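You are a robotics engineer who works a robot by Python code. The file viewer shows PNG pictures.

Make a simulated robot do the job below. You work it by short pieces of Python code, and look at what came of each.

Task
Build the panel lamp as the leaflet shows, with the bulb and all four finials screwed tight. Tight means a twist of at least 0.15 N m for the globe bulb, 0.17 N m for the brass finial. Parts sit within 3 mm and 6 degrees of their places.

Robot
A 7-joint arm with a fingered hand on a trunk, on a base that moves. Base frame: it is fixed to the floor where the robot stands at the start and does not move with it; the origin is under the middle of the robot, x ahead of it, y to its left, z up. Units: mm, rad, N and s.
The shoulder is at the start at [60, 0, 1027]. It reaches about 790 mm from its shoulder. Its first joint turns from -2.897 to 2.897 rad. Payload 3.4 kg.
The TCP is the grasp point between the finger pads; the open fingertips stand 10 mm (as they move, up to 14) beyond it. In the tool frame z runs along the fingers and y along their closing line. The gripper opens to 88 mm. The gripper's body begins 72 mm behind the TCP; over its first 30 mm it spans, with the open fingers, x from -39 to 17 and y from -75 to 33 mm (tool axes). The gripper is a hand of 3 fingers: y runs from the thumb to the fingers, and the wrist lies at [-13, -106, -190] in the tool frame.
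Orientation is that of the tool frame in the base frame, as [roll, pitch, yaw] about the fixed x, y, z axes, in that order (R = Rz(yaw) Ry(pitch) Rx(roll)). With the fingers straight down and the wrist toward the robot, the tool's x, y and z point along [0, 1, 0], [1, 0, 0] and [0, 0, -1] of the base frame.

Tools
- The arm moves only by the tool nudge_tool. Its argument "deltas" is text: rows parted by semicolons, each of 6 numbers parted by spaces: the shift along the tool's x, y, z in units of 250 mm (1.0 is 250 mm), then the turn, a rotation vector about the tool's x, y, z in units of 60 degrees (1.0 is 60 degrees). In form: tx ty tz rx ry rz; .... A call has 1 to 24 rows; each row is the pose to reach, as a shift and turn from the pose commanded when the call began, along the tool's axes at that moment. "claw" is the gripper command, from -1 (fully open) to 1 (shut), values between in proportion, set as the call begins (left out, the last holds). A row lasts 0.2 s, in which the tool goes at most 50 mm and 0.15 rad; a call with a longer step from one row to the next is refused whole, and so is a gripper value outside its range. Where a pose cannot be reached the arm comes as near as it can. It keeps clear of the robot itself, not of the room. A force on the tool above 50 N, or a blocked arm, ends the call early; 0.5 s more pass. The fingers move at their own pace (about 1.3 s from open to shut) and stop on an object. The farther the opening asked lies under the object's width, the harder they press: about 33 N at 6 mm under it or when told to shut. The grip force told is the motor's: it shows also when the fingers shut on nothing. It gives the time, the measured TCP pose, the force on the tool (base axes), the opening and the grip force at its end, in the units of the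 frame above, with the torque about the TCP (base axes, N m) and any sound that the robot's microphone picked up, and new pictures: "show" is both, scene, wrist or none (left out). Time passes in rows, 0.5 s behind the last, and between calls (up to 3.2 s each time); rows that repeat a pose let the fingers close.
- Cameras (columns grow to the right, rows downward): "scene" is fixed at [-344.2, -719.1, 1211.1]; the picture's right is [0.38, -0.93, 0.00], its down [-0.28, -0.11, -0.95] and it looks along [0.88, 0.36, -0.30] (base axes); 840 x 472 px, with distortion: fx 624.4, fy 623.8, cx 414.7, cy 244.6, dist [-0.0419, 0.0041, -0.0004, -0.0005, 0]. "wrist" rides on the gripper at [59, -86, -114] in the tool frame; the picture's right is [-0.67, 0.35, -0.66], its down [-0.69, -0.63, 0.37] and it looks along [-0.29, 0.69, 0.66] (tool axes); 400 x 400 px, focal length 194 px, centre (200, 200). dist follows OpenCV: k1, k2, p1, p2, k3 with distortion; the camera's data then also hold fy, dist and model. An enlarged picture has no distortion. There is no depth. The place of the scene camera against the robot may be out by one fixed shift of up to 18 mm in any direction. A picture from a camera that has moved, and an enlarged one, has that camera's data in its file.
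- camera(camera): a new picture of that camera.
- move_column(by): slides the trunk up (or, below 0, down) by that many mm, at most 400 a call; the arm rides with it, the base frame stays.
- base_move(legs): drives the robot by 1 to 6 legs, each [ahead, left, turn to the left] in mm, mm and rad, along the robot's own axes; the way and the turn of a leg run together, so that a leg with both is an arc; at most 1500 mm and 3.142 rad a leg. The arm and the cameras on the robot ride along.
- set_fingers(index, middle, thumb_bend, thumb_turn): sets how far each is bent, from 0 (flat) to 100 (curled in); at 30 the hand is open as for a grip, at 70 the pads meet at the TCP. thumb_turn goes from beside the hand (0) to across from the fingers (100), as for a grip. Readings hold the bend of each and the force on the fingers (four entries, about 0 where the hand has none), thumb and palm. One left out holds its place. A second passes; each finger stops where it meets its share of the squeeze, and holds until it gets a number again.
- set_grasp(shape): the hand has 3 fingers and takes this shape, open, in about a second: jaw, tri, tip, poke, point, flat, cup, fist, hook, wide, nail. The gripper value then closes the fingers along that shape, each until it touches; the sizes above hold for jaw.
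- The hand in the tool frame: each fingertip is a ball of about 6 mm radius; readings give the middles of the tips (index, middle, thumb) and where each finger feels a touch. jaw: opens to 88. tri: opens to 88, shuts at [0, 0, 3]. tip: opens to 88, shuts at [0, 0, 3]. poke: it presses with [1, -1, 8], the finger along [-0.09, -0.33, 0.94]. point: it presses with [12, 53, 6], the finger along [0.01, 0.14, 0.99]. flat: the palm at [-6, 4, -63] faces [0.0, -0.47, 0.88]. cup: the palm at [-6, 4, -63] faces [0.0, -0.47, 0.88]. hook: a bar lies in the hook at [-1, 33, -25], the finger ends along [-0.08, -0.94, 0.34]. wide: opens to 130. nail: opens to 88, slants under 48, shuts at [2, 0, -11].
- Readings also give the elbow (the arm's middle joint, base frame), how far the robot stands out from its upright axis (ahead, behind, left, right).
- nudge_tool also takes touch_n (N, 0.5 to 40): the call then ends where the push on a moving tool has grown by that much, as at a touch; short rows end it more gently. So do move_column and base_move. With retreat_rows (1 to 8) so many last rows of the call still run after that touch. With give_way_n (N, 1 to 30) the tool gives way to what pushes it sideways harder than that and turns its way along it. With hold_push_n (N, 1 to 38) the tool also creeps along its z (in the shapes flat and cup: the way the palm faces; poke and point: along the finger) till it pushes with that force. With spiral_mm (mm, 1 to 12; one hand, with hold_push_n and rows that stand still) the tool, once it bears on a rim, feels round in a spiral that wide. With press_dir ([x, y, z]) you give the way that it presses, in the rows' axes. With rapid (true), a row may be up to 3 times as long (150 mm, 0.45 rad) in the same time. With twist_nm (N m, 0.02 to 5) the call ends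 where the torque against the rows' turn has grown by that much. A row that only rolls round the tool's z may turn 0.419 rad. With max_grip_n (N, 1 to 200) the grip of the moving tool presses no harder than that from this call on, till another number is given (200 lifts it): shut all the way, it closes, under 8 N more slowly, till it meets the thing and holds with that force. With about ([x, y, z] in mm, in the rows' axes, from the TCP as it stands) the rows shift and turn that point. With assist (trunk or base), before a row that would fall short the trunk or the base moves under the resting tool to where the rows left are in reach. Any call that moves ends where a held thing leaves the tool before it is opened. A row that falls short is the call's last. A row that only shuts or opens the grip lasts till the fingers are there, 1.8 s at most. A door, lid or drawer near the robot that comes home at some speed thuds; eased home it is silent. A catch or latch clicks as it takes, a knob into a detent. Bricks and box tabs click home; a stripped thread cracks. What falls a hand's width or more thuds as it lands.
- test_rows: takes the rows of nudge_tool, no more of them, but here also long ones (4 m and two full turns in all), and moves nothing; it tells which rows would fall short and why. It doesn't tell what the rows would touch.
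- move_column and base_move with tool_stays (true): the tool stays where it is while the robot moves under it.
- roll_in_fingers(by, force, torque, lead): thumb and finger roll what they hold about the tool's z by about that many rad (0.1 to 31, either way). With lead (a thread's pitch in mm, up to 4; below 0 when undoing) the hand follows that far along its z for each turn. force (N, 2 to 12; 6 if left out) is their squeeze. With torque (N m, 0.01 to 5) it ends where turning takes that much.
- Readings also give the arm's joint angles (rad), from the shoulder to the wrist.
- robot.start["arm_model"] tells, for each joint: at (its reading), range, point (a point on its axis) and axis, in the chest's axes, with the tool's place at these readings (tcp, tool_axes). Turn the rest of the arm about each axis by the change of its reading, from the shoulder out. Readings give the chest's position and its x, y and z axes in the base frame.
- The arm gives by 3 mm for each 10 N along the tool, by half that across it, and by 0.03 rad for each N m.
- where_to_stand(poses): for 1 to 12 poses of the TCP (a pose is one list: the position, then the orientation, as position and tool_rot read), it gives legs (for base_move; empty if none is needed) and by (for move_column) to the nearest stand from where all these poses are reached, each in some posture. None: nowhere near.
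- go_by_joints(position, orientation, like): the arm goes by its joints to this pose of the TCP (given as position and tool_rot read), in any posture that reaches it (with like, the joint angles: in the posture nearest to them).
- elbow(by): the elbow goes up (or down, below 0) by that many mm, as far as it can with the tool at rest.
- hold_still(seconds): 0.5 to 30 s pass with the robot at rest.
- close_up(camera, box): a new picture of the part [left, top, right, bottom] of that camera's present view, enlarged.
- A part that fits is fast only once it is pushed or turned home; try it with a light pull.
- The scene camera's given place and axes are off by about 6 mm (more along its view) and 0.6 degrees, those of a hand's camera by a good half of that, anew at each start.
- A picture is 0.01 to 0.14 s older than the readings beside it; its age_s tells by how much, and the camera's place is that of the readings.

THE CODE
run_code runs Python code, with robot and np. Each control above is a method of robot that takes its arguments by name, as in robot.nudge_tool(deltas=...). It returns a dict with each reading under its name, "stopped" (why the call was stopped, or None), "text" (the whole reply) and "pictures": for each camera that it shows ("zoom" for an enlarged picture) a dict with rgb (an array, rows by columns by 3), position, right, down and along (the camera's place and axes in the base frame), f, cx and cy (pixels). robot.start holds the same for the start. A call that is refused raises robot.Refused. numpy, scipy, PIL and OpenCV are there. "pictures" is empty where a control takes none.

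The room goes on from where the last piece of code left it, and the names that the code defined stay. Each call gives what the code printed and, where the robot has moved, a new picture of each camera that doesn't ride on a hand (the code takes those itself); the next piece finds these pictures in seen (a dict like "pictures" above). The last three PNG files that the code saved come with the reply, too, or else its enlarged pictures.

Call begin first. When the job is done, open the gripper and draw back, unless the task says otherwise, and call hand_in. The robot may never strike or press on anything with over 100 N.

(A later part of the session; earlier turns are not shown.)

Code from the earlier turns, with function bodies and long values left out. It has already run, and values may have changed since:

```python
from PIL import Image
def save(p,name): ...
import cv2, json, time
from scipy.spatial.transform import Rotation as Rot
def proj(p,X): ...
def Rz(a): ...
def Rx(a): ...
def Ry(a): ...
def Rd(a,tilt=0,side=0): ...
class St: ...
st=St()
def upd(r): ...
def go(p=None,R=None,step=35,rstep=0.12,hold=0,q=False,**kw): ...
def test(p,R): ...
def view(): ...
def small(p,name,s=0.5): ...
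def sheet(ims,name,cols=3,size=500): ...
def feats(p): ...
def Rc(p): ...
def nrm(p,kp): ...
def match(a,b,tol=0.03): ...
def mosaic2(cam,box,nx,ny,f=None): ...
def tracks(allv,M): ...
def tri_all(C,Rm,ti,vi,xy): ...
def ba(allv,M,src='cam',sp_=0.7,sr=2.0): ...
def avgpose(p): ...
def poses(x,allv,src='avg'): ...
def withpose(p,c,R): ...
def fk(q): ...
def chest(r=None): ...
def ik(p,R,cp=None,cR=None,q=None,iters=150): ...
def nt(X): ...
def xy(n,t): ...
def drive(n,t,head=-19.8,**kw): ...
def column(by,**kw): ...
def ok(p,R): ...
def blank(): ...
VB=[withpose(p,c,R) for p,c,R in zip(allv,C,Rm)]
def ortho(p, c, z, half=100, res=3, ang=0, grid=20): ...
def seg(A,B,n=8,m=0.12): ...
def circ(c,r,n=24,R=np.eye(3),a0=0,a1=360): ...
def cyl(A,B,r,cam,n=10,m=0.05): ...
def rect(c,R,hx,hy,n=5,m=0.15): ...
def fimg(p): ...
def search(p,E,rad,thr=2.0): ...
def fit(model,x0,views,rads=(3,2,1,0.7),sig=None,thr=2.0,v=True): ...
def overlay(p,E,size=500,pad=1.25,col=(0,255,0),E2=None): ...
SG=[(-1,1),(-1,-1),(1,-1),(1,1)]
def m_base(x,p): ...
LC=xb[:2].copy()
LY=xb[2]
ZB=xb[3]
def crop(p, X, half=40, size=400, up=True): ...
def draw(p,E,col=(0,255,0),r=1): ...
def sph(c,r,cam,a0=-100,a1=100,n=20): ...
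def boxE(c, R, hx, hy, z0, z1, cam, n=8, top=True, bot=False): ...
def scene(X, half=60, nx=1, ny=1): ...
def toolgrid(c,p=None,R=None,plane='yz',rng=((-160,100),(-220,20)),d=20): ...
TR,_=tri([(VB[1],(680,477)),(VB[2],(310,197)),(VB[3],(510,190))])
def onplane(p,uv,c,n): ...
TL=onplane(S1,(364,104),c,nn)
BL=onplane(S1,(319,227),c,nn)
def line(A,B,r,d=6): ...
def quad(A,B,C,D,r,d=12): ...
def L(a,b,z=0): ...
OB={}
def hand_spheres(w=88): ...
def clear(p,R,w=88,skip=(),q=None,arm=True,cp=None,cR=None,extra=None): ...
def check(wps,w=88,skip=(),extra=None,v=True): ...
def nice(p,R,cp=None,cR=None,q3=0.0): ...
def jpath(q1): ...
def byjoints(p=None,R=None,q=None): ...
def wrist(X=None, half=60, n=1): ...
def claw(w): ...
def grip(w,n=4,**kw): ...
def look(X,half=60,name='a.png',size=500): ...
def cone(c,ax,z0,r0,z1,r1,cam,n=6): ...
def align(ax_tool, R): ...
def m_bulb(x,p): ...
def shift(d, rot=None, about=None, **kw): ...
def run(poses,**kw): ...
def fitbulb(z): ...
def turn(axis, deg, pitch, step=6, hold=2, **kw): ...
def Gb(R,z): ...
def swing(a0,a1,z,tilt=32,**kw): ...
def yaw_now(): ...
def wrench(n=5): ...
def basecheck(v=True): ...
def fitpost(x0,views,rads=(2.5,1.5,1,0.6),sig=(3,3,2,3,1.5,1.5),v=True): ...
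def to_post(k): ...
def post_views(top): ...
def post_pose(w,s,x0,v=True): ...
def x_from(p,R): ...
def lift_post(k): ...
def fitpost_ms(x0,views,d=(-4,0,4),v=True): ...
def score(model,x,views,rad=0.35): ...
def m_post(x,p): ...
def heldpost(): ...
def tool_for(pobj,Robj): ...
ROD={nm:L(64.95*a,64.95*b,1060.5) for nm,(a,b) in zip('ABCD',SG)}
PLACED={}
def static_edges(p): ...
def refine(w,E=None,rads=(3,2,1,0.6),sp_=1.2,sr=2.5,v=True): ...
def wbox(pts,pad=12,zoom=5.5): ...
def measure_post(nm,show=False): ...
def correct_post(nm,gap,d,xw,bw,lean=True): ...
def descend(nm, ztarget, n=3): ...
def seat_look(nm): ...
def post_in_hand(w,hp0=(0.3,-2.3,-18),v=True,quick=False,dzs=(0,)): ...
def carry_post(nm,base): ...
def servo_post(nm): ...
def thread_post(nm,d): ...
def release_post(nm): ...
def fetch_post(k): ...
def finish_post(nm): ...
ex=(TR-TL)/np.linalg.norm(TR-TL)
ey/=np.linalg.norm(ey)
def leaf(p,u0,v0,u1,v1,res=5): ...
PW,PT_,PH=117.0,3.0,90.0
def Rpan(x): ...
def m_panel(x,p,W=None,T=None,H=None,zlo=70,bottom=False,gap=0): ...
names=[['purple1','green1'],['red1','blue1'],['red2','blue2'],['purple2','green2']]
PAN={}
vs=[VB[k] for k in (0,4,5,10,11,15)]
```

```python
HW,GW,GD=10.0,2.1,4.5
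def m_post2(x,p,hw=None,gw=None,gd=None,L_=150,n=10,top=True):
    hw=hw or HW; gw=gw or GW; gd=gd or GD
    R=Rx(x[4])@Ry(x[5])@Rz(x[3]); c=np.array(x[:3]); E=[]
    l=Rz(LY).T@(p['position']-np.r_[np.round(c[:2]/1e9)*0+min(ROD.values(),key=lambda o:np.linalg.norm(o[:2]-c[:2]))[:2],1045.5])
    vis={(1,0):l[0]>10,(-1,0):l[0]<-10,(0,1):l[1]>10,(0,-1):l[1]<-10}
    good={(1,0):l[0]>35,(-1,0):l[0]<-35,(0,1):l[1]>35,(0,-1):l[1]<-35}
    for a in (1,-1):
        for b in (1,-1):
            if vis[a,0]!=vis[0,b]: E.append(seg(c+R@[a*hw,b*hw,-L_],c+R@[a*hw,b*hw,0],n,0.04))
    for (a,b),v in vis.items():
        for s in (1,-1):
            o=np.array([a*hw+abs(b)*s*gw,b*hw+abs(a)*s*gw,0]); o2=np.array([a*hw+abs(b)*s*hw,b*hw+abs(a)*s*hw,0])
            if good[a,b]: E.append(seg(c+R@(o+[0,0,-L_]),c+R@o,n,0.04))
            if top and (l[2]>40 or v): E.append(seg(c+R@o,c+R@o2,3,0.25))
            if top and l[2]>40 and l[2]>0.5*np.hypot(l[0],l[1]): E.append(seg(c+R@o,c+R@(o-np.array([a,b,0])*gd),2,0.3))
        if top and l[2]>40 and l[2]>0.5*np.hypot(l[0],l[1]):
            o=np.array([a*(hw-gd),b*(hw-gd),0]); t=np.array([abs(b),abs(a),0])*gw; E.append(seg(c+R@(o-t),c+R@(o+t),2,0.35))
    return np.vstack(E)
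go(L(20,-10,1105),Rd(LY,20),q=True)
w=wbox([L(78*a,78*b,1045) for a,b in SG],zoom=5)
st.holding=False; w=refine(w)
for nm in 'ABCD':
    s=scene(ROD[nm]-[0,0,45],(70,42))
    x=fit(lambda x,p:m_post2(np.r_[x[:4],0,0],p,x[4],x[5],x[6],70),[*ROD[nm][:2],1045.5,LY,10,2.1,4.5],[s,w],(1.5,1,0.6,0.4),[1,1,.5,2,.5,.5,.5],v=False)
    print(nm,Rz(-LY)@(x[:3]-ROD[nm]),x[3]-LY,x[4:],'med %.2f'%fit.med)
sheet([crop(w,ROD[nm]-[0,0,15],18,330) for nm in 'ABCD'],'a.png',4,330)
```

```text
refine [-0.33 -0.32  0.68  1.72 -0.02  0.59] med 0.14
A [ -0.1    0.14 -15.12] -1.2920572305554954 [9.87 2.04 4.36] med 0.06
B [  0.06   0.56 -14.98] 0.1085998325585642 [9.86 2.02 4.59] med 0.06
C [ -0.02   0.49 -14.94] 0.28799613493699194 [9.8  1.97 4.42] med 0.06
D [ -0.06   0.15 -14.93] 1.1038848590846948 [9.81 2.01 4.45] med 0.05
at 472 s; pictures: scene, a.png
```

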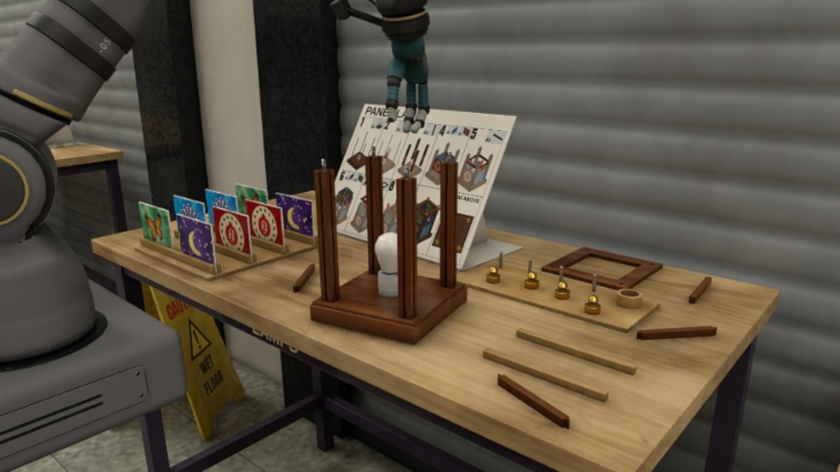

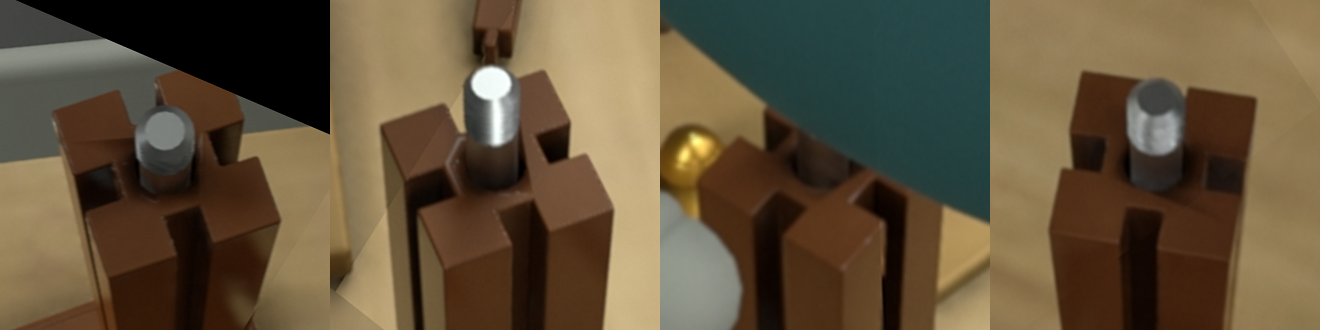

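```python
HW,GW,GD=9.83,2.0,4.45
for nm in 'ABCD':
    s=scene(ROD[nm]-[0,0,45],(70,42))
    x=fit(lambda x,p:m_post2(np.r_[x[:4],0,0],p,L_=70),[*ROD[nm][:2],1045.5,LY],[s,w],(1,0.6,0.4),[1,1,.5,2],v=False); PLACED[nm]=np.r_[x,0,0]
def static_edges(p,L_=150):
    cam=p['position']; E=[]
    for nm in 'ABCD':
        E.append(m_post2(PLACED[nm],p,L_=L_)); E.append(cyl(ROD[nm]-[0,0,13],ROD[nm]-[0,0,2],2.64,cam,3))
    E.append(sph([*LC,924.0],22.4,cam,-110,110,20))
    return np.vstack(E)
OB.pop('panels',None)
for nm,x in PAN.items():
    R=Rpan(x); OB[nm]=quad(x[:3]+R@[0,56,-2],x[:3]+R@[0,-56,-2],x[:3]+R@[0,-56,-60],x[:3]+R@[0,56,-60],2.5,6)
PDEPTH=12
def to_panel(nm,flip=False):
    x=PAN[nm]; Rg=Rd(x[3]+(180 if flip else 0)); G=x[:3]-Rg@[0,-0.7,-PDEPTH]
    assert check([(np.r_[G[:2],st.p[2]],Rg),(G,Rg)],30,(nm,))
    go(np.r_[G[:2],st.p[2]],Rg,claw=claw(26),q=True); go(G+[0,0,35],Rg,q=True); go(G,Rg,step=6,touch_n=3)
    w=wrist(G-[0,0,10],80,2)
    xw=fit(lambda y,p:m_panel(y,p,zlo=50,gap=18),x,[w],(2.5,1.5,1,0.6),[1.5,1.5,.7,.5,.3,.2],v=False); t=w['eR'].T@(xw[:3]-w['ep']); print('seen in tool',t,'med %.2f'%fit.med)
    return w,xw,t
go(np.r_[st.p[:2],1130],Rd(-18.7),q=True)
drive(20,120)
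w,xw,t=to_panel('red1')
s=scene(PAN['red1'][:3],(110,65))
sheet([overlay(w,m_panel(xw,w,zlo=50,gap=18),450,1.2),crop(s,PAN['red1'][:3],60,450)],'a.png',2,450)
```

```text
t 474.9 p [571.8, -125.8, 1129.6] yaw -18.3 z [0.003, 0.004, -1.0] F [-0.8, 0.0, -0.1] M [-0.01, -0.01, -0.02] w 44.3 g 0.2 stop None
base [ 21.45 118.15] -19.71241246641732 1096.3 [62.1, 101.6, -0.347]
[ 570.   39. 1130.] {'hand': (171.9, 'rodD'), 'arm': (213.6, 'table')} ikerr 0.3 [ 0.19  0.02  0.47  1.78 -0.25  0.73  0.4 ]
[570.  39. 906.] {'hand': (29.0, 'red2'), 'arm': (129.9, 'purple1')} ikerr 0.3 [-0.32  0.4  -0.04  2.09 -1.42  0.15  1.64]
t 481.0 p [570.4, 39.6, 906.1] yaw -19.0 z [-0.007, -0.003, -1.0] F [-0.6, 1.3, -0.3] M [0.05, -0.03, -0.02] w 26.5 g 0.0 stop None
seen in tool [ -0.65  -1.02 -10.56] med 0.08
at 481 s; pictures: scene, a.png
```

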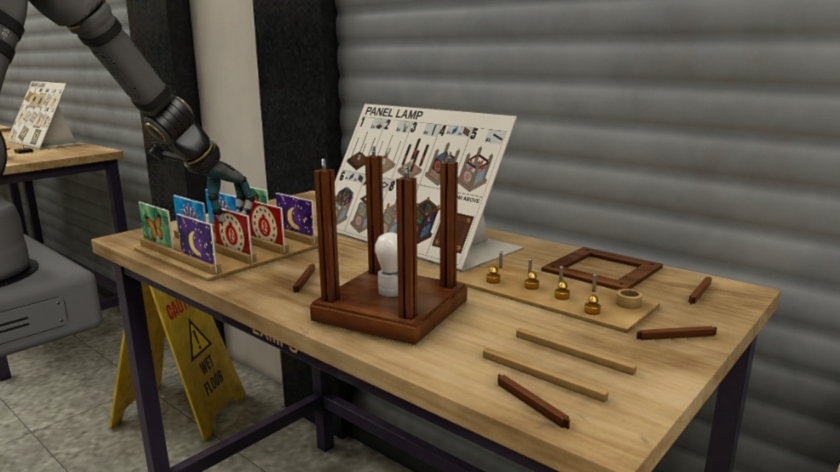

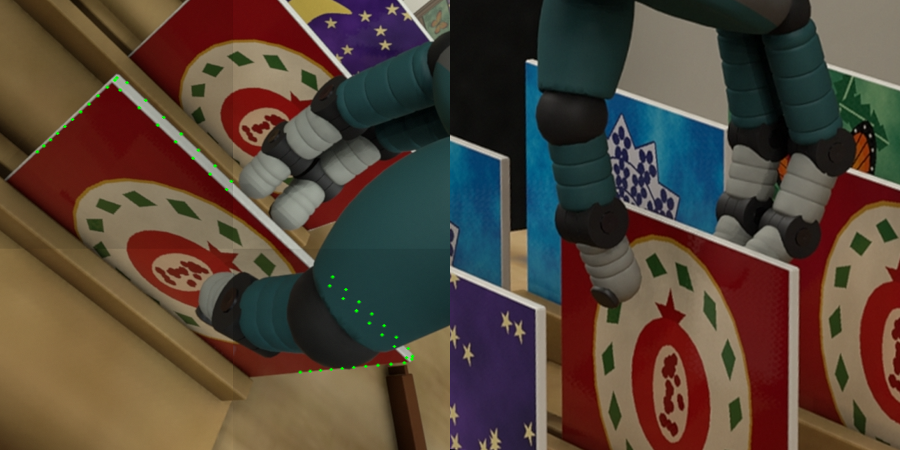

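```python
grip(0,8,max_grip_n=10); print(st.last.get('touch'),st.last['mean force'])
go(st.p+[0,0,24],step=3); go(st.p+[0,0,86],step=12)
print(st.last['finger forces'],st.last['fingertips'])
ctr=st.mp+[0,0,-32]
w=wrist(ctr,85,3); s=scene(ctr,(110,70),1,1)
sheet([crop(w,ctr,80,500),crop(s,ctr,65,500)],'a.png',2,500)
```

```text
t 484.3 p [570.5, 39.5, 906.3] yaw -19.0 z [-0.005, -0.004, -1.0] F [-0.3, -0.4, -0.1] M [-0.03, 0.02, -0.05] w 0.1 g 10.1 stop None
   ff [6.2, 3.1, 0.0, 0.0, 9.3, 0.0] tips [[8.2, 3.8, 4.1], [-8.0, 4.5, 3.5], [-0.1, -6.9, 2.4]] bend [70.0, 71.0, 69.0, 100.0]
[[8.3, -0.3, 3.8], [-7.8, 0.6, 3.6], [-1.0, -3.4, 2.4]] [0.13, -0.08, 0.08]
t 486.4 p [571.2, 39.0, 930.3] yaw -18.8 z [-0.006, -0.005, -1.0] F [0.0, 0.2, 0.3] M [0.03, 0.02, 0.01] w 0.2 g 10.5 stop None
t 488.5 p [570.7, 40.4, 1016.2] yaw -18.8 z [-0.006, -0.005, -1.0] F [-0.4, -0.4, -0.1] M [-0.02, -0.03, 0.0] w 0.0 g 9.6 stop None
[5.2, 3.2, 0.0, 0.0, 8.4, 0.1] [[7.4, 2.5, 4.1], [-8.7, 4.4, 3.8], [-0.1, -6.9, 2.4]]
at 488 s; pictures: scene, a.png
```

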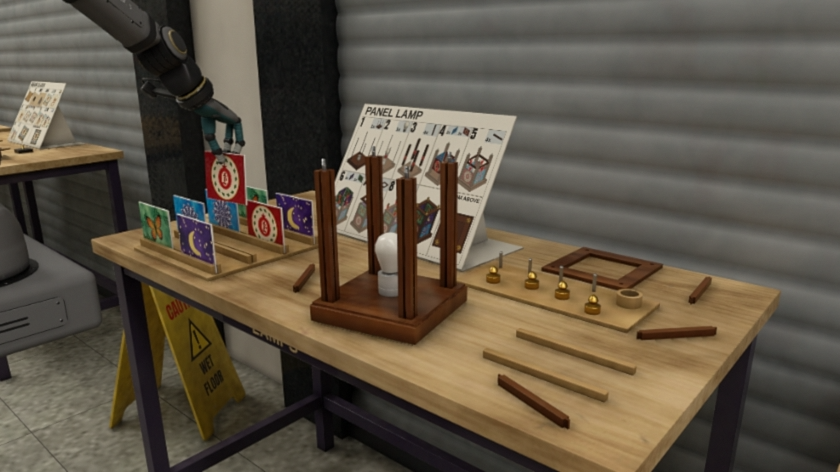

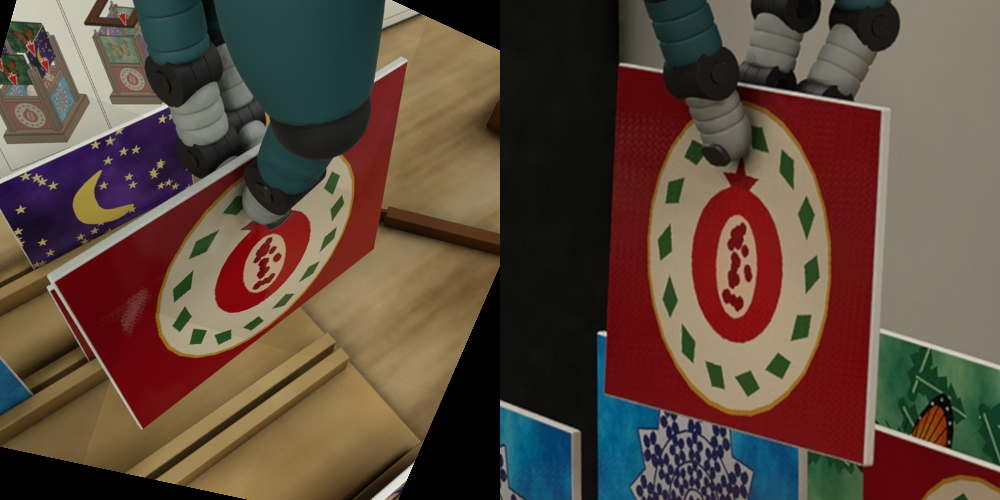

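```python
def xpan(p,R):
    e=Rot.from_matrix(R).as_euler('ZYX',degrees=True); return np.r_[p,e]
RP0=np.array([[0,1,0],[1,0,0],[0,0,-1.]]).T   # panel axes in the tool frame: normal = tool y, width = tool x, up = -tool z
def mp_held(x,p): return m_panel(x,p,zlo=PH,bottom=True,gap=14)
def panel_in_hand(w,quick=False,v=True,model=None,hp0=(0,-1.3,-11.5)):
    model=model or mp_held; best=None; starts=[]
    if quick: starts=[xpan(w['ep']+w['eR']@st.hp,w['eR']@st.hR)]
    else:
        for ty in (-6,-3,0,3,6):
            for yw in (-3,0,3):
                Q=Rz(yw)@Ry(ty); c=np.array([0,0,-15.])
                starts.append(xpan(w['ep']+w['eR']@(np.array(hp0)+RP0@(c-Q@c)),w['eR']@RP0@Q))
    for x in starts:
        w['_l']=Rpan(x).T@(w['position']-x[:3])
        x=fit(model,x,[w],(3,2,1,0.6) if not quick else (2,1.2,0.6),[2,2,1.5,4,4,3],v=False); sc=score(model,x,[w])
        if best is None or sc>best[0]: best=(sc,x)
    w.pop('_l'); x=best[1]; st.hp=w['eR'].T@(x[:3]-w['ep']); st.hR=w['eR'].T@Rpan(x); st.sc=best[0]
    if v: print('score %.2f'%best[0],'in tool',st.hp,'angles',xpan([],RP0.T@st.hR))
    return x
x=panel_in_hand(w)
y=fit(lambda y,p:m_panel(y[:6],p,y[6],3.0,y[7],zlo=y[7],bottom=True,gap=14),[*x,117,90],[s],(3,2,1,0.6),[1.5,1.5,1.5,.5,.5,.5,2,2])
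y=fit(lambda y,p:m_panel(y[:6],p,y[6],3.0,y[7],zlo=y[7],bottom=True,gap=14),[*x,117,90],[w],(2,1,0.6),[2,2,2,2,2,2,.05,2])
sheet([overlay(p,mp_held(x,p),500,1.15) for p in (w,s)],'a.png',2,500)
```

```text
score 0.83 in tool [  0.25  -0.44 -10.78] angles [ 4.24  3.66 -1.05]
fit [ 570.03   40.24 1026.98  -14.8     4.07   -1.26  116.54   88.72] sd [1.14 0.95 0.26 0.4  0.28 0.16 1.12 0.24] n 75 med 0.05
fit [ 570.5    39.99 1026.66  -14.9     3.87   -1.86  117.     90.78] sd [0.33 0.32 0.5  0.24 0.37 0.31 0.05 1.16] n 60 med 0.05
at 488 s; pictures: a.png
```

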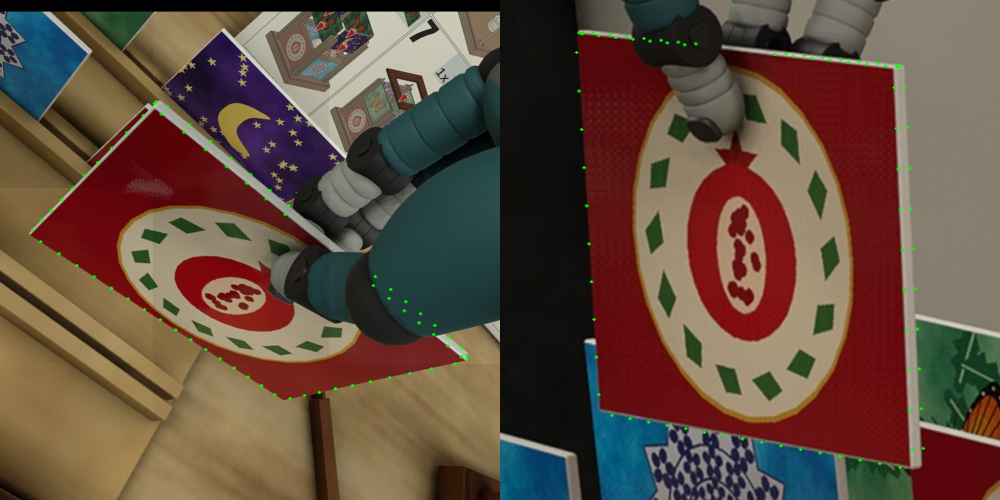

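```python
PH=89.0; PW=116.9
SIDE={'front':('A','B',0),'right':('B','C',90),'left':('D','A',-90),'back':('D','C',0),'back2':('C','D',180)}
def side_frame(sd):
    a,b,yw=SIDE[sd]; Q=Rz(LY+yw)   # a is on the +y (camera) end
    def g(nm,sgn):
        x=PLACED[nm]; return x[:3]+Rz(x[3]-LY)@Q@[0,sgn*7.8,0]
    A=g(a,-1); B=g(b,1); d=A-B; yaw=np.degrees(np.arctan2(d[1],d[0]))-90
    yaw=(yaw-(LY+yw)+180)%360-180+LY+yw
    c=(A+B)/2; c[2]=1045.55; return c,yaw
def heldpanel():
    return quad(st.hp+st.hR@[0,56,-2],st.hp+st.hR@[0,-56,-2],st.hp+st.hR@[0,-56,-PH+2],st.hp+st.hR@[0,56,-PH+2],2.5,8)
HANDPOLY=np.array([[620,1010],[640,940],[740,880],[760,780],[880,700],[1060,620],[1300,660],[1600,830],[1600,1600],[1480,1600],[1400,1360],[1170,1060],[950,1130],[780,1130]])/4
def unocc(E,w,polys,hand=True,margin=4):
    uv=proj(w,E[:,:3]); keep=np.ones(len(E),bool)
    for P in polys:
        P=np.array(P); q=proj(w,P).astype(np.float32); n=np.cross(P[1]-P[0],P[2]-P[0]); behind=((E[:,:3]-P[0])@n)*((w['position']-P[0])@n)<0
        keep&=~(behind&np.array([cv2.pointPolygonTest(q,(float(a),float(b)),True)>-margin for a,b in uv]))
    if hand and w['cam']=='wrist':
        u0=(uv-[w['cx'],w['cy']])/w['f']*194.2+200
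        keep&=np.array([cv2.pointPolygonTest(HANDPOLY.astype(np.float32),(float(a),float(b)),False)<0 for a,b in u0])
    return E[keep]
INPANELS=[]
def ppoly(x,H=None): R=Rpan(x); H=H or PH; return [x[:3]+R@[0,a*PW/2,z] for a,z in ((1,0),(-1,0),(-1,-H),(1,-H))]
def measure_panel(sd,show=False,model=None,H=None,useS=True):
    H=H or PH; c,yaw=side_frame(sd); Q=Rz(yaw)
    x0=xpan(st.mp+st.mR@st.hp,st.mR@st.hR); a,b,_=SIDE[sd]
    w=wbox(ppoly(x0,H)+[ROD[k]+[0,0,z] for k in (a,b) for z in (0,-90)],pad=16,zoom=5)
    x=panel_in_hand(w,quick=True,v=False,model=model)
    if st.sc<0.65: x=panel_in_hand(w,model=model,hp0=st.hp)
    E=unocc(static_edges(w,110),w,[ppoly(x,H)]+INPANELS); w2=refine(w,E,v=False); med=fit.med
    x=xpan(w2['ep']+w2['eR']@st.hp,w2['eR']@st.hR); R=Rpan(x); bc=x[:3]-H*R[:,2]
    e=[Q.T@(bc+R[:,1]*s*PW/2-c) for s in (1,-1)]
    print('sc %.2f med %.2f'%(st.sc,med),'normal',np.array([e[0][0],e[1][0]]),'along %.2f'%((e[0][1]+e[1][1])/2),'gap',np.array([e[0][2],e[1][2]]),'tilt %.2f'%x[4],'hand',xpan([],RP0.T@st.hR))
    if show:
        ims=[]
        for k,sg in ((a,1),(b,-1)):
            o=c+Q@[0,sg*58,0]; s=scene(o,(40,24)); mm=(model or mp_held)
            ims+=[draw(crop(w2,o,16,300),np.vstack([mm(x,w2),E])),draw(crop(s,o,16,300),mm(x,s))]
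        sheet(ims,'a.png',4,300)
    return x,bc,e
def correct_panel(sd,x,bc,gap,k=0.8,H=None,tiltfix=True):
    c,yaw=side_frame(sd); R=Rpan(x); Rt=Rz(yaw) if tiltfix else Rz(yaw)@Ry(x[4])
    dR=Rot.from_rotvec(Rot.from_matrix(Rt@R.T).as_rotvec()*k).as_matrix(); d=c+[0,0,gap]-bc; d[:2]*=k
    return shift(d,dR,bc,step=4,hold=1,q=True)
def carry_panel(sd,base,H=None,held=None):
    H=H or PH; held=heldpanel() if held is None else held
    go(np.r_[st.p[:2],1090+H],step=25,q=True)
    drive(*base)
    c,yaw=side_frame(sd); p_,R_=tool_for(c+[0,0,H+22],Rz(yaw))
    assert check([(p_+[0,0,10],R_)],5,extra=held)
    go(p_+[0,0,10],R_,step=20,rstep=0.1,q=True); go(p_,R_,step=5)
OB.pop('red1'); panel_in_hand(w,quick=True)
go(np.r_[st.p[:2],1180],step=25,q=True); column(-80,tool_stays=True)
carry_panel('front',(0,-130))
x,bc,e=measure_panel('front',True)
```

```text
score 0.84 in tool [  0.3   -0.22 -10.45] angles [ 4.28  4.02 -0.97]
t 492.1 p [571.1, 40.0, 1180.6] yaw -19.0 z [-0.006, -0.004, -1.0] F [-0.1, 0.1, 0.0] M [-0.03, -0.01, 0.04] w 0.0 g 10.1 stop None
t 494.5 p [465.3, -188.9, 1179.2] yaw -18.7 z [-0.001, -0.002, -1.0] F [-0.2, -0.2, -0.4] M [0.05, -0.01, 0.01] w 0.0 g 10.3 stop None
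base [   1.24 -134.22] -19.554792667296514 1018.5 [-46.5, -126.2, -0.339]
[ 393. -336. 1156.] {'hand': (94.4, 'rodA'), 'arm': (135.8, 'table'), 'held': (17.7, 'rodA')} ikerr 0.0 [ 0.45 -0.09  0.16  1.58  0.38  1.02 -0.54]
t 497.7 p [394.0, -333.6, 1146.2] yaw -9.8 z [0.066, 0.011, -0.998] F [-0.5, 0.5, -1.4] M [-0.01, 0.01, 0.01] w 0.0 g 9.9 stop None
sc 0.79 med 0.13 normal [-0.36  0.93] along 3.63 gap [23.04 20.57] tilt 1.20 hand [4.91 5.08 0.21]
at 498 s; pictures: scene, a.png
```

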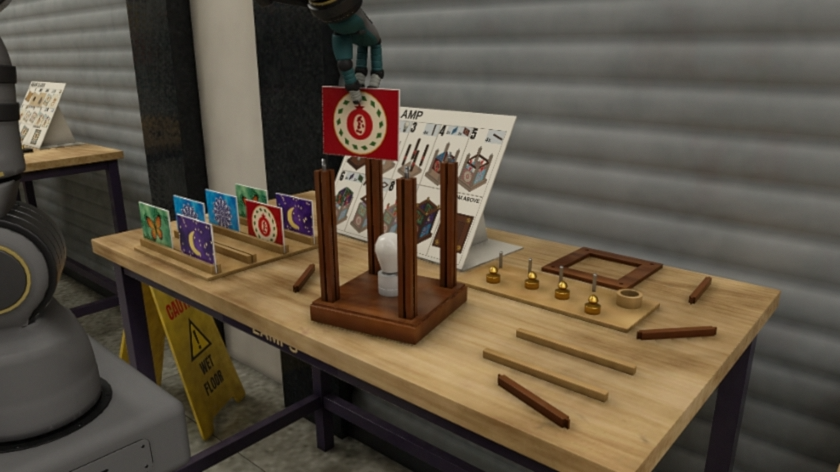

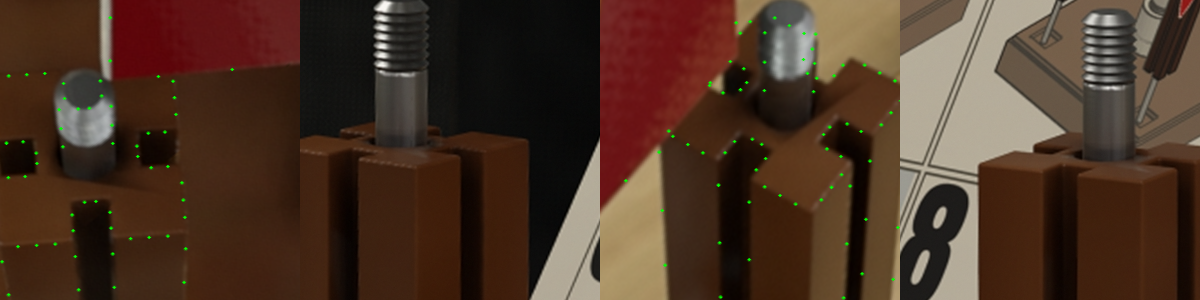

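```python
def servo_panel(sd,x,bc,e,gaps=(16,6,2.5,2,2,2),model=None,H=None,tol=0.35):
    for i,gap in enumerate(gaps):
        if i and min(e[0][2],e[1][2])<3.2 and max(abs(e[0][0]),abs(e[1][0]))<tol and abs(e[0][1]+e[1][1])/2<0.6: break
        correct_panel(sd,x,bc,gap,0.9 if gap>3 else 0.7,tiltfix=gap>3); x,bc,e=measure_panel(sd,gap<3,model,H)
    return x,bc,e
x,bc,e=servo_panel('front',x,bc,e)
```

```text
sc 0.79 med 0.14 normal [0.44 1.73] along 0.65 gap [15.4  16.13] tilt -0.56 hand [ 5.59  4.69 -0.18]
sc 0.78 med 0.14 normal [-0.38 -0.13] along -0.81 gap [5.28 5.84] tilt 0.20 hand [ 5.53  4.72 -0.29]
sc 0.77 med 0.12 normal [-0.19  0.11] along -1.52 gap [1.91 2.45] tilt 0.23 hand [ 5.53  4.72 -0.29]
sc 0.77 med 0.14 normal [-0.66 -0.42] along -0.66 gap [2.02 2.58] tilt 0.18 hand [ 5.54  4.71 -0.26]
sc 0.77 med 0.14 normal [ 0.48 -0.31] along 0.16 gap [1.2  0.92] tilt 0.39 hand [ 5.53  4.72 -0.28]
sc 0.77 med 0.14 normal [0.27 0.56] along 1.11 gap [2.17 1.66] tilt -0.09 hand [ 5.55  4.71 -0.29]
at 501 s; pictures: scene, a.png
```

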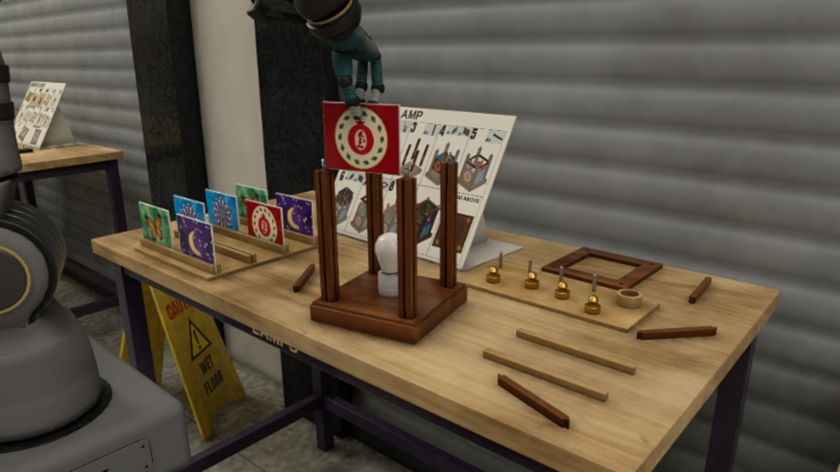

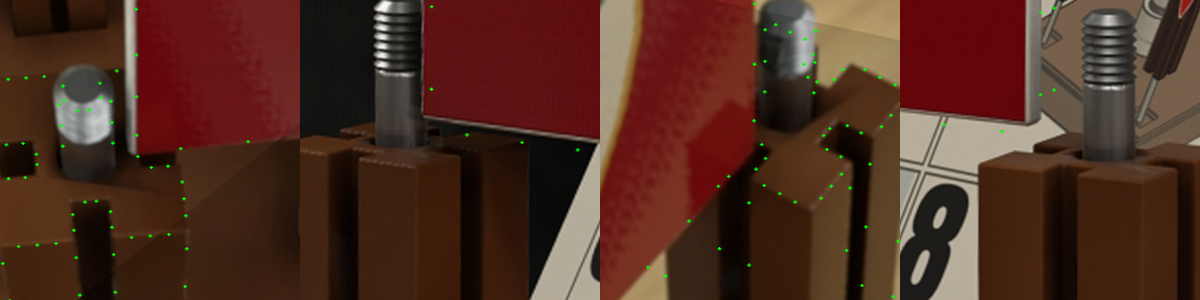

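```python
def measure_panel(sd,show=False,model=None,H=None,free=False):
    H=H or PH; c,yaw=side_frame(sd); Q=Rz(yaw); mm=model or mp_held
    x0=xpan(st.mp+st.mR@st.hp,st.mR@st.hR); a,b,_=SIDE[sd]
    w=wbox(ppoly(x0,H)+[ROD[k]+[0,0,z] for k in (a,b) for z in (0,-90)],pad=16,zoom=5)
    x=panel_in_hand(w,quick=True,v=False,model=model)
    if st.sc<0.6: x=panel_in_hand(w,model=model,hp0=st.hp)
    E=unocc(static_edges(w,110),w,[ppoly(x,H)]+INPANELS); w2=refine(w,E,v=False); med=fit.med
    x=xpan(w2['ep']+w2['eR']@st.hp,w2['eR']@st.hR); xw=x.copy()
    s=scene(x[:3]-[0,0,H/2+2],(95,54))
    for p in (w2,s): p['_l']=Rpan(x).T@(p['position']-x[:3])
    if free: print(fit(lambda y,p:m_panel(y[:6],p,y[6],y[8],y[7],zlo=y[7],bottom=True,gap=14),[*x,PW,PH,3.0],[w2,s],(2,1.2,0.6,0.4),[2,2,2,2,2,2,1,1,.3]))
    x=fit(mm,x,[w2,s],(1.8,1,0.6,0.4),[1.5,1.5,1.5,1,1,1],v=False)
    R=Rpan(x); bc=x[:3]-H*R[:,2]
    e=[Q.T@(bc+R[:,1]*k*PW/2-c) for k in (1,-1)]
    print('sc %.2f med %.2f %.2f'%(st.sc,med,fit.med),'normal',np.array([e[0][0],e[1][0]]),'along %.2f'%((e[0][1]+e[1][1])/2),'gap',np.array([e[0][2],e[1][2]]),'tilt %.2f'%x[4],'joint-wrist',(x-xw)[:3])
    if show:
        ims=[]
        for k,sg in ((a,1),(b,-1)):
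            o=c+Q@[0,sg*58,0]; ims+=[draw(crop(w2,o,14,300),np.vstack([mm(x,w2),E])),draw(crop(s,o+[0,0,5],14,300),mm(x,s))]
        sheet(ims,'a.png',4,300)
    return x,bc,e
x,bc,e=measure_panel('front',True,free=True)
```

```text
fit [ 391.65 -334.18 1137.53   -5.15   -0.22    0.36  115.94   88.56    3.01] sd [0.2  0.15 0.14 0.14 0.19 0.13 0.24 0.22 0.23] n 132 med 0.05
[ 391.65 -334.18 1137.53   -5.15   -0.22    0.36  115.94   88.56    3.01]
sc 0.78 med 0.14 0.08 normal [-0.26  0.1 ] along 2.20 gap [3.31 2.62] tilt -0.33 joint-wrist [-0.78  1.04  1.06]
at 501 s; pictures: a.png
```

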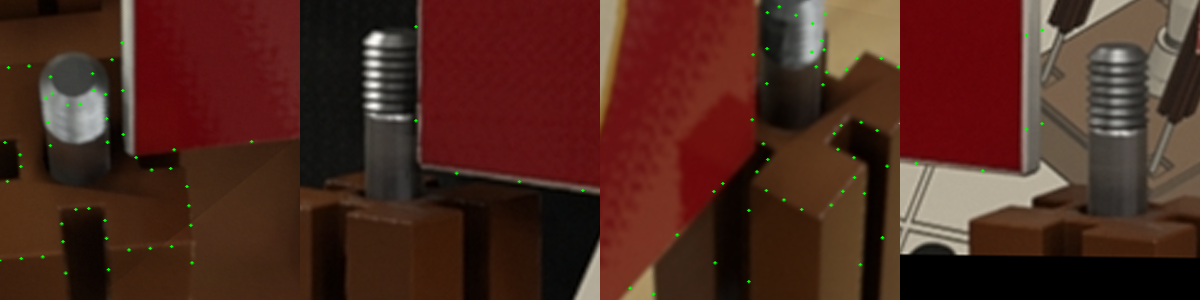

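```python
PW,PH=116.0,88.6
def good(e,tol=0.45): return max(abs(e[0][0]),abs(e[1][0]))<tol and abs(e[0][1]+e[1][1])/2<0.75
def fine_panel(sd,x,bc,e,n=5,model=None,H=None,gap=1.8):
    for i in range(n):
        if good(e) and max(e[0][2],e[1][2])<3.5: break
        correct_panel(sd,x,bc,gap,0.65,tiltfix=False); x,bc,e=measure_panel(sd,True,model,H)
    return x,bc,e
x,bc,e=measure_panel('front')
x,bc,e=fine_panel('front',x,bc,e)
r=shift([0,0,-10],step=0.7,touch_n=2,hold=2); print(r.get('mean force'))
x,bc,e=measure_panel('front',True)
```

```text
sc 0.79 med 0.13 0.07 normal [-0.49 -0.11] along 1.73 gap [3.8  3.11] tilt -0.25 joint-wrist [-0.38  0.05  0.55]
sc 0.78 med 0.11 0.06 normal [-0.82 -0.12] along 0.67 gap [2.47 1.97] tilt 0.09 joint-wrist [-0.49  0.34  0.56]
sc 0.78 med 0.13 0.07 normal [ 0.03 -0.1 ] along -0.47 gap [1.98 2.33] tilt -0.17 joint-wrist [-0.44  0.12  0.54]
t 506.0 p [392.4, -336.3, 1115.1] yaw -11.3 z [0.077, -0.01, -0.997] F [-0.4, -0.8, -1.5] M [0.02, -0.03, -0.01] w 0.0 g 10.2 stop None
[-0.07, 0.12, -0.37]
sc 0.76 med 0.13 0.06 normal [ 0.15 -0.2 ] along -0.49 gap [-8.25 -7.8 ] tilt -0.16 joint-wrist [-0.55  0.52  0.64]
at 506 s; pictures: scene, a.png
```

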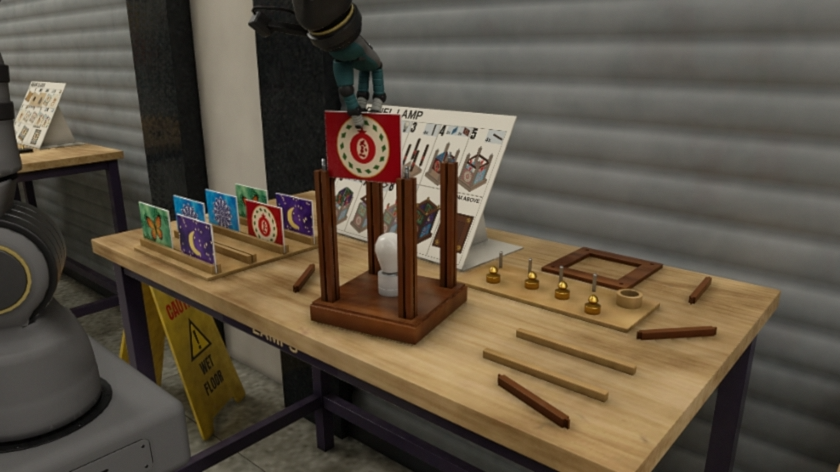

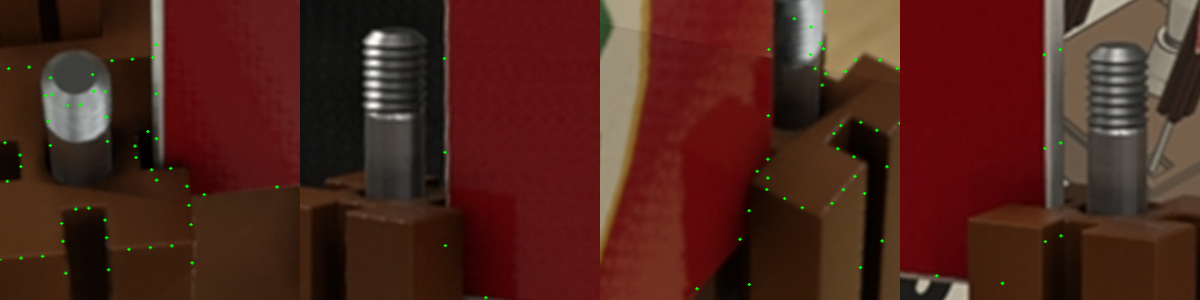

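```python
def slide_down(zbot,ztarget,n=4,tn=5,skip=()):
    dz=ztarget+4-zbot; z0=st.mp[2]
    assert check([(st.p+[0,0,dz-6],st.R)],20,skip)
    for k in range(n):
        F=np.array(st.last.get('mean force',[0,0,0])); side=np.clip(F[:2]*0.3,-1,1)*(np.linalg.norm(F[:2])>0.8)
        r=shift([*side,dz/n],step=6,touch_n=tn,hold=3,q=True); print('   z',r['position'][2],r.get('mean force'),r['moment'])
        if r['stopped']: return False
    r=shift([0,0,-10],step=1,touch_n=2.5)
    r=upd(robot.hold_still(seconds=0.5)); print(r['mean force'],'bottom z %.1f'%(zbot+st.mp[2]-z0))
    return True
slide_down(bc[2],ZB)
s=scene(L(-65,0,900),(110,65)); save(crop(s,L(-65,0,900),70,450),'a.png')
```

```text
[ 392. -338.  929.] {'hand': (9.3, 'bulb'), 'arm': (92.2, 'rodB')} ikerr 0.1 [ 0.4   0.07  0.12  2.18  0.92  0.36 -1.22]
   z 1070.2 [-0.04, 0.03, -0.1] [0.03, 0.01, 0.01]
   z 1025.5 [-0.25, 0.35, -0.11] [-0.03, 0.02, -0.03]
   z 979.6 [0.04, 0.1, -0.5] [0.0, 0.01, 0.0]
   z 933.6 [0.2, 0.44, -0.42] [0.0, 0.02, -0.03]
t 518.0 p [392.3, -336.2, 931.4] yaw -11.3 z [0.077, -0.01, -0.997] F [-0.2, 0.8, 1.8] M [0.03, -0.02, 0.01] w 0.0 g 10.1 stop stopped in row 6: the force on the tool changed by as much as was asked; the commanded pose now lies on the row's line, as far along as the tool got
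[-0.14, 0.63, 1.28] bottom z 853.8
at 519 s; pictures: scene, a.png
```

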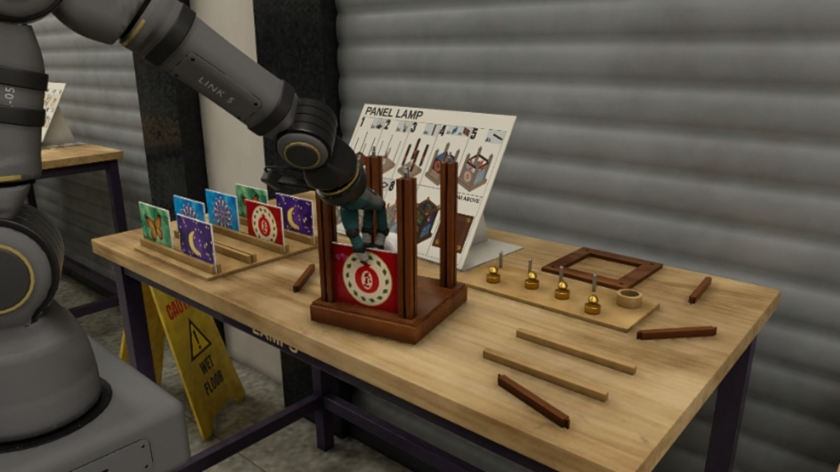

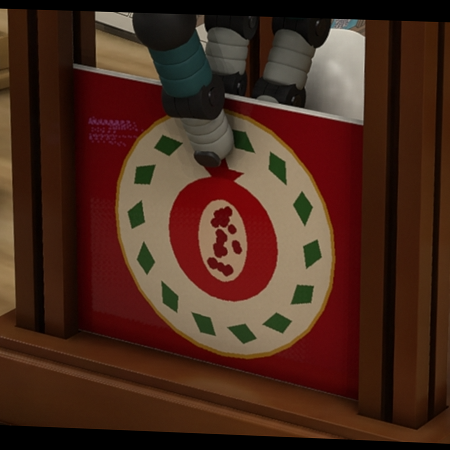

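```python
def release_panel(sd,ztop,name):
    r=grip(17,5); assert max(r['finger forces'])<0.8
    go(st.p+[0,0,25],step=8,q=True); go(np.r_[st.p[:2],1120],step=25,q=True)
    c,yaw=side_frame(sd); x=np.r_[c[:2],ztop,yaw,0,0]; INPANELS.append(ppoly(x)); R=Rpan(x)
    OB[name]=quad(x[:3]+R@[0,56,-2],x[:3]+R@[0,-56,-2],x[:3]+R@[0,-56,-86],x[:3]+R@[0,56,-86],2.5,8)
def posture():
    q=np.array(st.last['joint angles'])
    if abs(q[2])>0.9 or abs(q[4])>1.6 or q[5]<0:
        print('posture',q)
def fetch_panel(nm,flip=False,base=None):
    x=PAN[nm]; n,t=nt(x)
    go(np.r_[st.p[:2],1130],Rd(-18.7),q=True,step=25)
    drive(*(base or (float(np.clip(n-520,-20,150)),min(t-110,220))))
    w,xw,t=to_panel(nm,flip)
    e=t-[0,-1.0,t[2]]
    if 1.3<np.linalg.norm(e)<4: shift(w['eR']@e*0.7,q=True)
    grip(0,8,max_grip_n=10)
    go(st.p+[0,0,24],step=3,q=True); go(st.p+[0,0,86],step=12); OB.pop(nm)
    w=wrist(st.mp+[0,0,-32],85,3); x=panel_in_hand(w)
    save({'rgb':overlay(w,mp_held(x,w),400,1.15)},'a.png'); print(st.last['joint angles'])
release_panel('front',941.6,'in_front_low')
fetch_panel('blue1')
```

```text
t 520.5 p [392.3, -336.4, 931.1] yaw -11.3 z [0.077, -0.01, -0.997] F [-0.4, 1.6, -0.7] M [0.03, 0.0, 0.02] w 17.1 g 0.1 stop None
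   ff [0.0, 0.0, 0.0, 0.0, 0.0, 0.0] tips [[7.4, 15.6, 3.4], [-7.0, 14.1, 3.6], [0.1, -16.6, 2.8]] bend [62.0, 63.0, 63.0, 100.0]
t 527.1 p [507.2, -12.7, 1130.7] yaw -19.1 z [-0.002, -0.004, -1.0] F [-0.5, -0.1, -0.7] M [0.0, -0.02, 0.02] w 17.1 g 0.2 stop None
base [ -0.74 212.83] -19.725119915491483 1017.9 [69.4, 200.2, -0.343]
[ 618.  181. 1131.] {'hand': (203.0, 'purple1'), 'arm': (135.2, 'table')} ikerr 0.3 [ 0.04  0.19  0.52  1.35 -0.4   1.06  0.53]
[618. 181. 906.] {'hand': (29.0, 'blue2'), 'arm': (129.8, 'green1')} ikerr 0.0 [-0.1   0.34  0.35  1.89 -0.86  0.45  1.07]
t 532.6 p [617.6, 183.0, 906.5] yaw -19.0 z [-0.002, -0.002, -1.0] F [0.8, 0.6, 0.8] M [0.0, 0.0, -0.01] w 24.6 g 0.3 stop None
seen in tool [ -0.77  -0.48 -11.57] med 0.04
t 535.1 p [618.0, 182.9, 906.2] yaw -19.0 z [-0.0, -0.003, -1.0] F [0.1, 0.1, -0.6] M [-0.01, 0.0, 0.04] w 0.0 g 9.9 stop None
   ff [4.3, 5.6, 0.1, 0.0, 10.0, 0.0] tips [[7.1, 7.0, 2.8], [-7.1, 6.7, 3.3], [0.0, -4.9, 3.2]] bend [69.0, 69.0, 70.0, 100.0]
t 539.3 p [617.8, 181.1, 1017.0] yaw -19.2 z [0.001, -0.001, -1.0] F [-0.3, -0.3, -0.6] M [0.03, -0.02, 0.01] w 0.0 g 10.2 stop None
score 0.69 in tool [ -0.5   -0.1  -10.84] angles [-1.08  0.52  0.83]
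[-0.03, 0.195, 0.422, 1.696, -0.503, 0.717, 0.698]
at 539 s; pictures: scene, a.png
```

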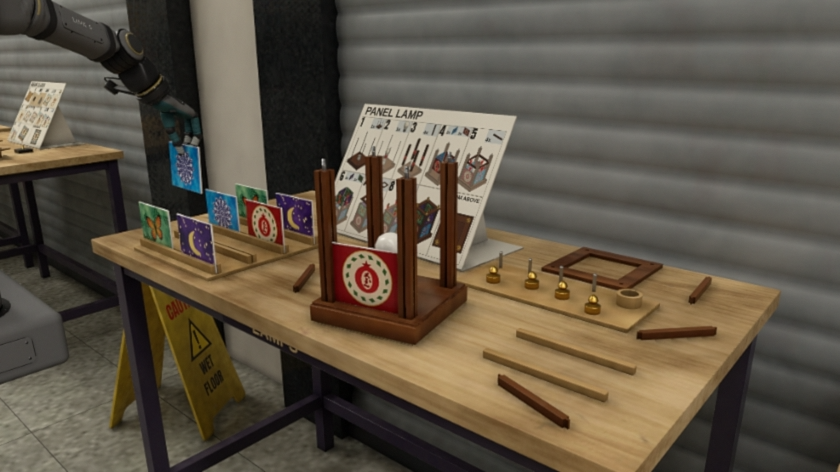

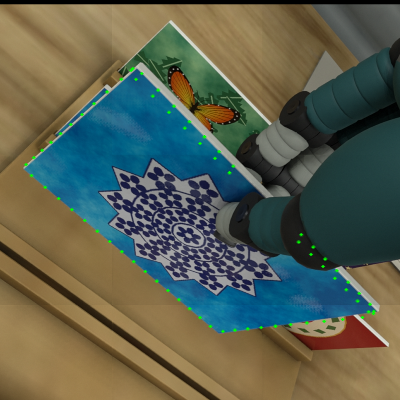

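```python
def panel_in_hand(w,quick=False,v=True,model=None,hp0=(0,-0.5,-11.5)):
    model=model or mp_held; best=None; starts=[]
    if quick: starts=[xpan(w['ep']+w['eR']@(st.hp+d),w['eR']@st.hR) for d in ([0,0,0],[0,1.5,0],[0,-1.5,0])]
    else:
        for dy in (-1.2,1.2):
            for ty in (-4.5,-1.5,1.5,4.5):
                for yw in (-3,0,3):
                    Q=Rz(yw)@Ry(ty); c=np.array([0,0,-15.])
                    starts.append(xpan(w['ep']+w['eR']@(np.array(hp0)+[0,dy,0]+RP0@(c-Q@c)),w['eR']@RP0@Q))
    for x in starts:
        w['_l']=Rpan(x).T@(w['position']-x[:3])
        x=fit(model,x,[w],(3,2,1,0.6) if not quick else (2,1.2,0.6),[2,2,1.5,4,4,3],v=False); sc=score(model,x,[w])
        if best is None or sc>best[0]: best=(sc,x)
    w.pop('_l'); x=best[1]; st.hp=w['eR'].T@(x[:3]-w['ep']); st.hR=w['eR'].T@Rpan(x); st.sc=best[0]
    if v: print('score %.2f'%best[0],'in tool',st.hp,'angles',xpan([],RP0.T@st.hR))
    return x
w=wrist(st.mp+[0,0,-32],85,3); x=panel_in_hand(w)
cp,cR=chest()
for sd,bs in (('left',[(60,-60),(80,50),(40,100)]),('right',[(60,-300),(100,-200),(140,-250)]),('back',[(100,-150),(130,-130)]),('back2',[(195,-150),(195,-250)])):
    c,yaw=side_frame(sd)
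    for b in bs:
        for zc in (1018,1100):
            out=[]
            for z in (1150,930):
                p_=np.r_[c[:2],z]; cp2=np.r_[xy(*b),zc]; q,e_=nice(p_,Rd(yaw),cp2,cR); out+=[np.round(q,1).tolist(),round(e_),clear(p_,Rd(yaw),16,('bulb',),q,cp=cp2,cR=cR)[0] if z<1000 else '']
            print(sd,b,zc,*out)
```

```text
score 0.90 in tool [ -0.59   1.69 -12.23] angles [-1.07  2.1   0.84]
left (60, -60) 1018 [-0.1, 0.1, 0.0, 1.3, -0.6, 1.6, 1.4] 0  [-0.1, 0.2, 0.0, 1.9, -0.8, 1.1, 1.9] 0 {'hand': (22.4, 'PA'), 'arm': (80.3, 'rodA')}
left (60, -60) 1100 [-0.1, 0.1, 0.0, 1.6, -0.7, 1.4, 1.6] 0  [-0.1, 0.4, -0.0, 2.0, -0.9, 0.9, 2.1] 0 {'hand': (22.4, 'PA'), 'arm': (80.3, 'rodA')}
left (80, 50) 1018 [0.2, 0.1, 0.0, 1.4, -0.6, 1.4, 1.2] 0  [0.2, 0.2, 0.0, 2.0, -0.8, 0.9, 1.7] 0 {'hand': (22.4, 'PA'), 'arm': (80.3, 'rodA')}
left (80, 50) 1100 [0.2, 0.0, 0.0, 1.7, -0.6, 1.2, 1.3] 0  [0.2, 0.4, -0.0, 2.1, -1.0, 0.7, 2.0] 0 {'hand': (22.4, 'PA'), 'arm': (80.3, 'rodA')}
left (40, 100) 1018 [0.3, 0.3, 0.0, 1.2, -0.6, 1.4, 1.1] 0  [0.3, 0.3, -0.0, 1.8, -0.8, 0.8, 1.5] 0 {'hand': (22.4, 'PA'), 'arm': (80.3, 'rodA')}
left (40, 100) 1100 [0.3, 0.2, 0.0, 1.5, -0.6, 1.2, 1.2] 0  [0.3, 0.5, -0.0, 1.8, -1.0, 0.7, 1.8] 0 {'hand': (22.4, 'PA'), 'arm': (80.3, 'rodA')}
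right (60, -300) 1018 [0.3, 0.8, 0.9, 0.4, 0.0, 2.0, -1.4] 4  [0.1, 0.6, 0.0, 1.3, 0.6, 1.4, -2.1] 0 {'hand': (22.3, 'PC'), 'arm': (71.6, 'rodB')}
right (60, -300) 1100 [0.1, 0.6, 0.0, 1.0, 0.6, 1.8, -1.8] 0  [0.1, 0.8, 0.0, 1.4, 0.6, 1.3, -2.2] 0 {'hand': (22.3, 'PC'), 'arm': (79.9, 'rodC')}
right (100, -200) 1018 [0.8, 0.7, 1.1, 0.8, 0.0, 2.0, -1.6] 3  [0.3, 0.5, 0.0, 1.5, 0.5, 1.5, -2.3] 0 {'hand': (22.3, 'PC'), 'arm': (66.6, 'rodB')}
right (100, -200) 1100 [0.3, 0.5, 0.0, 1.2, 0.6, 1.8, -2.0] 0  [0.3, 0.7, 0.0, 1.5, 0.6, 1.3, -2.4] 0 {'hand': (22.3, 'PC'), 'arm': (79.6, 'rodB')}
right (140, -250) 1018 [0.2, 0.3, 0.0, 1.1, 0.6, 2.0, -1.8] 0  [0.2, 0.4, 0.0, 1.8, 0.6, 1.4, -2.2] 0 {'hand': (22.3, 'PC'), 'arm': (75.6, 'rodB')}
right (140, -250) 1100 [0.2, 0.2, 0.0, 1.5, 0.6, 1.7, -2.0] 0  [0.2, 0.5, 0.0, 1.8, 0.6, 1.2, -2.4] 0 {'hand': (22.3, 'PC'), 'arm': (79.9, 'rodC')}
back (100, -150) 1018 [0.1, 0.0, 0.0, 1.4, 0.2, 1.1, -0.4] 0  [0.1, 0.2, 0.0, 2.0, 0.6, 0.4, -0.8] 0 {'hand': (11.7, 'PA'), 'arm': (31.8, 'rodB')}
back (100, -150) 1100 [0.1, 0.0, 0.0, 1.7, 0.3, 0.8, -0.5] 0  [0.1, 0.4, 0.0, 2.1, 1.1, 0.2, -1.4] 0 {'hand': (11.7, 'PA'), 'arm': (31.9, 'rodB')}
back (130, -130) 1018 [0.2, -0.1, 0.0, 1.6, 0.3, 1.1, -0.5] 0  [0.2, 0.1, 0.0, 2.1, 0.7, 0.4, -1.0] 0 {'hand': (11.7, 'PA'), 'arm': (31.9, 'rodB')}
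back (130, -130) 1100 [0.2, -0.1, 0.0, 1.8, 0.4, 0.8, -0.6] 0  [0.2, 0.3, 0.0, 2.2, 1.3, 0.3, -1.6] 0 {'hand': (11.7, 'PA'), 'arm': (31.9, 'rodB')}
back2 (195, -150) 1018 [-1.0, 0.4, -1.3, 1.3, 0.1, 2.0, 2.6] 64  [-0.1, 0.5, -0.0, 1.5, -0.1, 1.8, 3.0] 0 {'hand': (22.1, 'PD'), 'arm': (57.8, 'rodD')}
back2 (195, -150) 1100 [-0.5, 0.4, -0.6, 1.3, 0.0, 2.0, 2.8] 22  [-0.1, 0.7, -0.0, 1.6, -0.1, 1.5, 3.0] 0 {'hand': (22.1, 'PD'), 'arm': (70.1, 'rodD')}
back2 (195, -250) 1018 [0.1, 0.2, 0.4, 1.3, -0.0, 2.0, -3.0] 73  [-0.1, 0.6, 0.3, 1.4, -0.1, 1.8, -3.0] 0 {'hand': (22.1, 'PD'), 'arm': (63.8, 'rodD')}
back2 (195, -250) 1100 [-0.0, 0.4, 0.4, 1.3, -0.1, 2.0, -3.0] 33  [-0.1, 0.7, 0.3, 1.5, -0.1, 1.6, -3.0] 0 {'hand': (22.1, 'PD'), 'arm': (73.2, 'rodD')}
at 539 s; pictures: 1374_zoom.png, 1375_zoom.png, 1376_zoom.png
```

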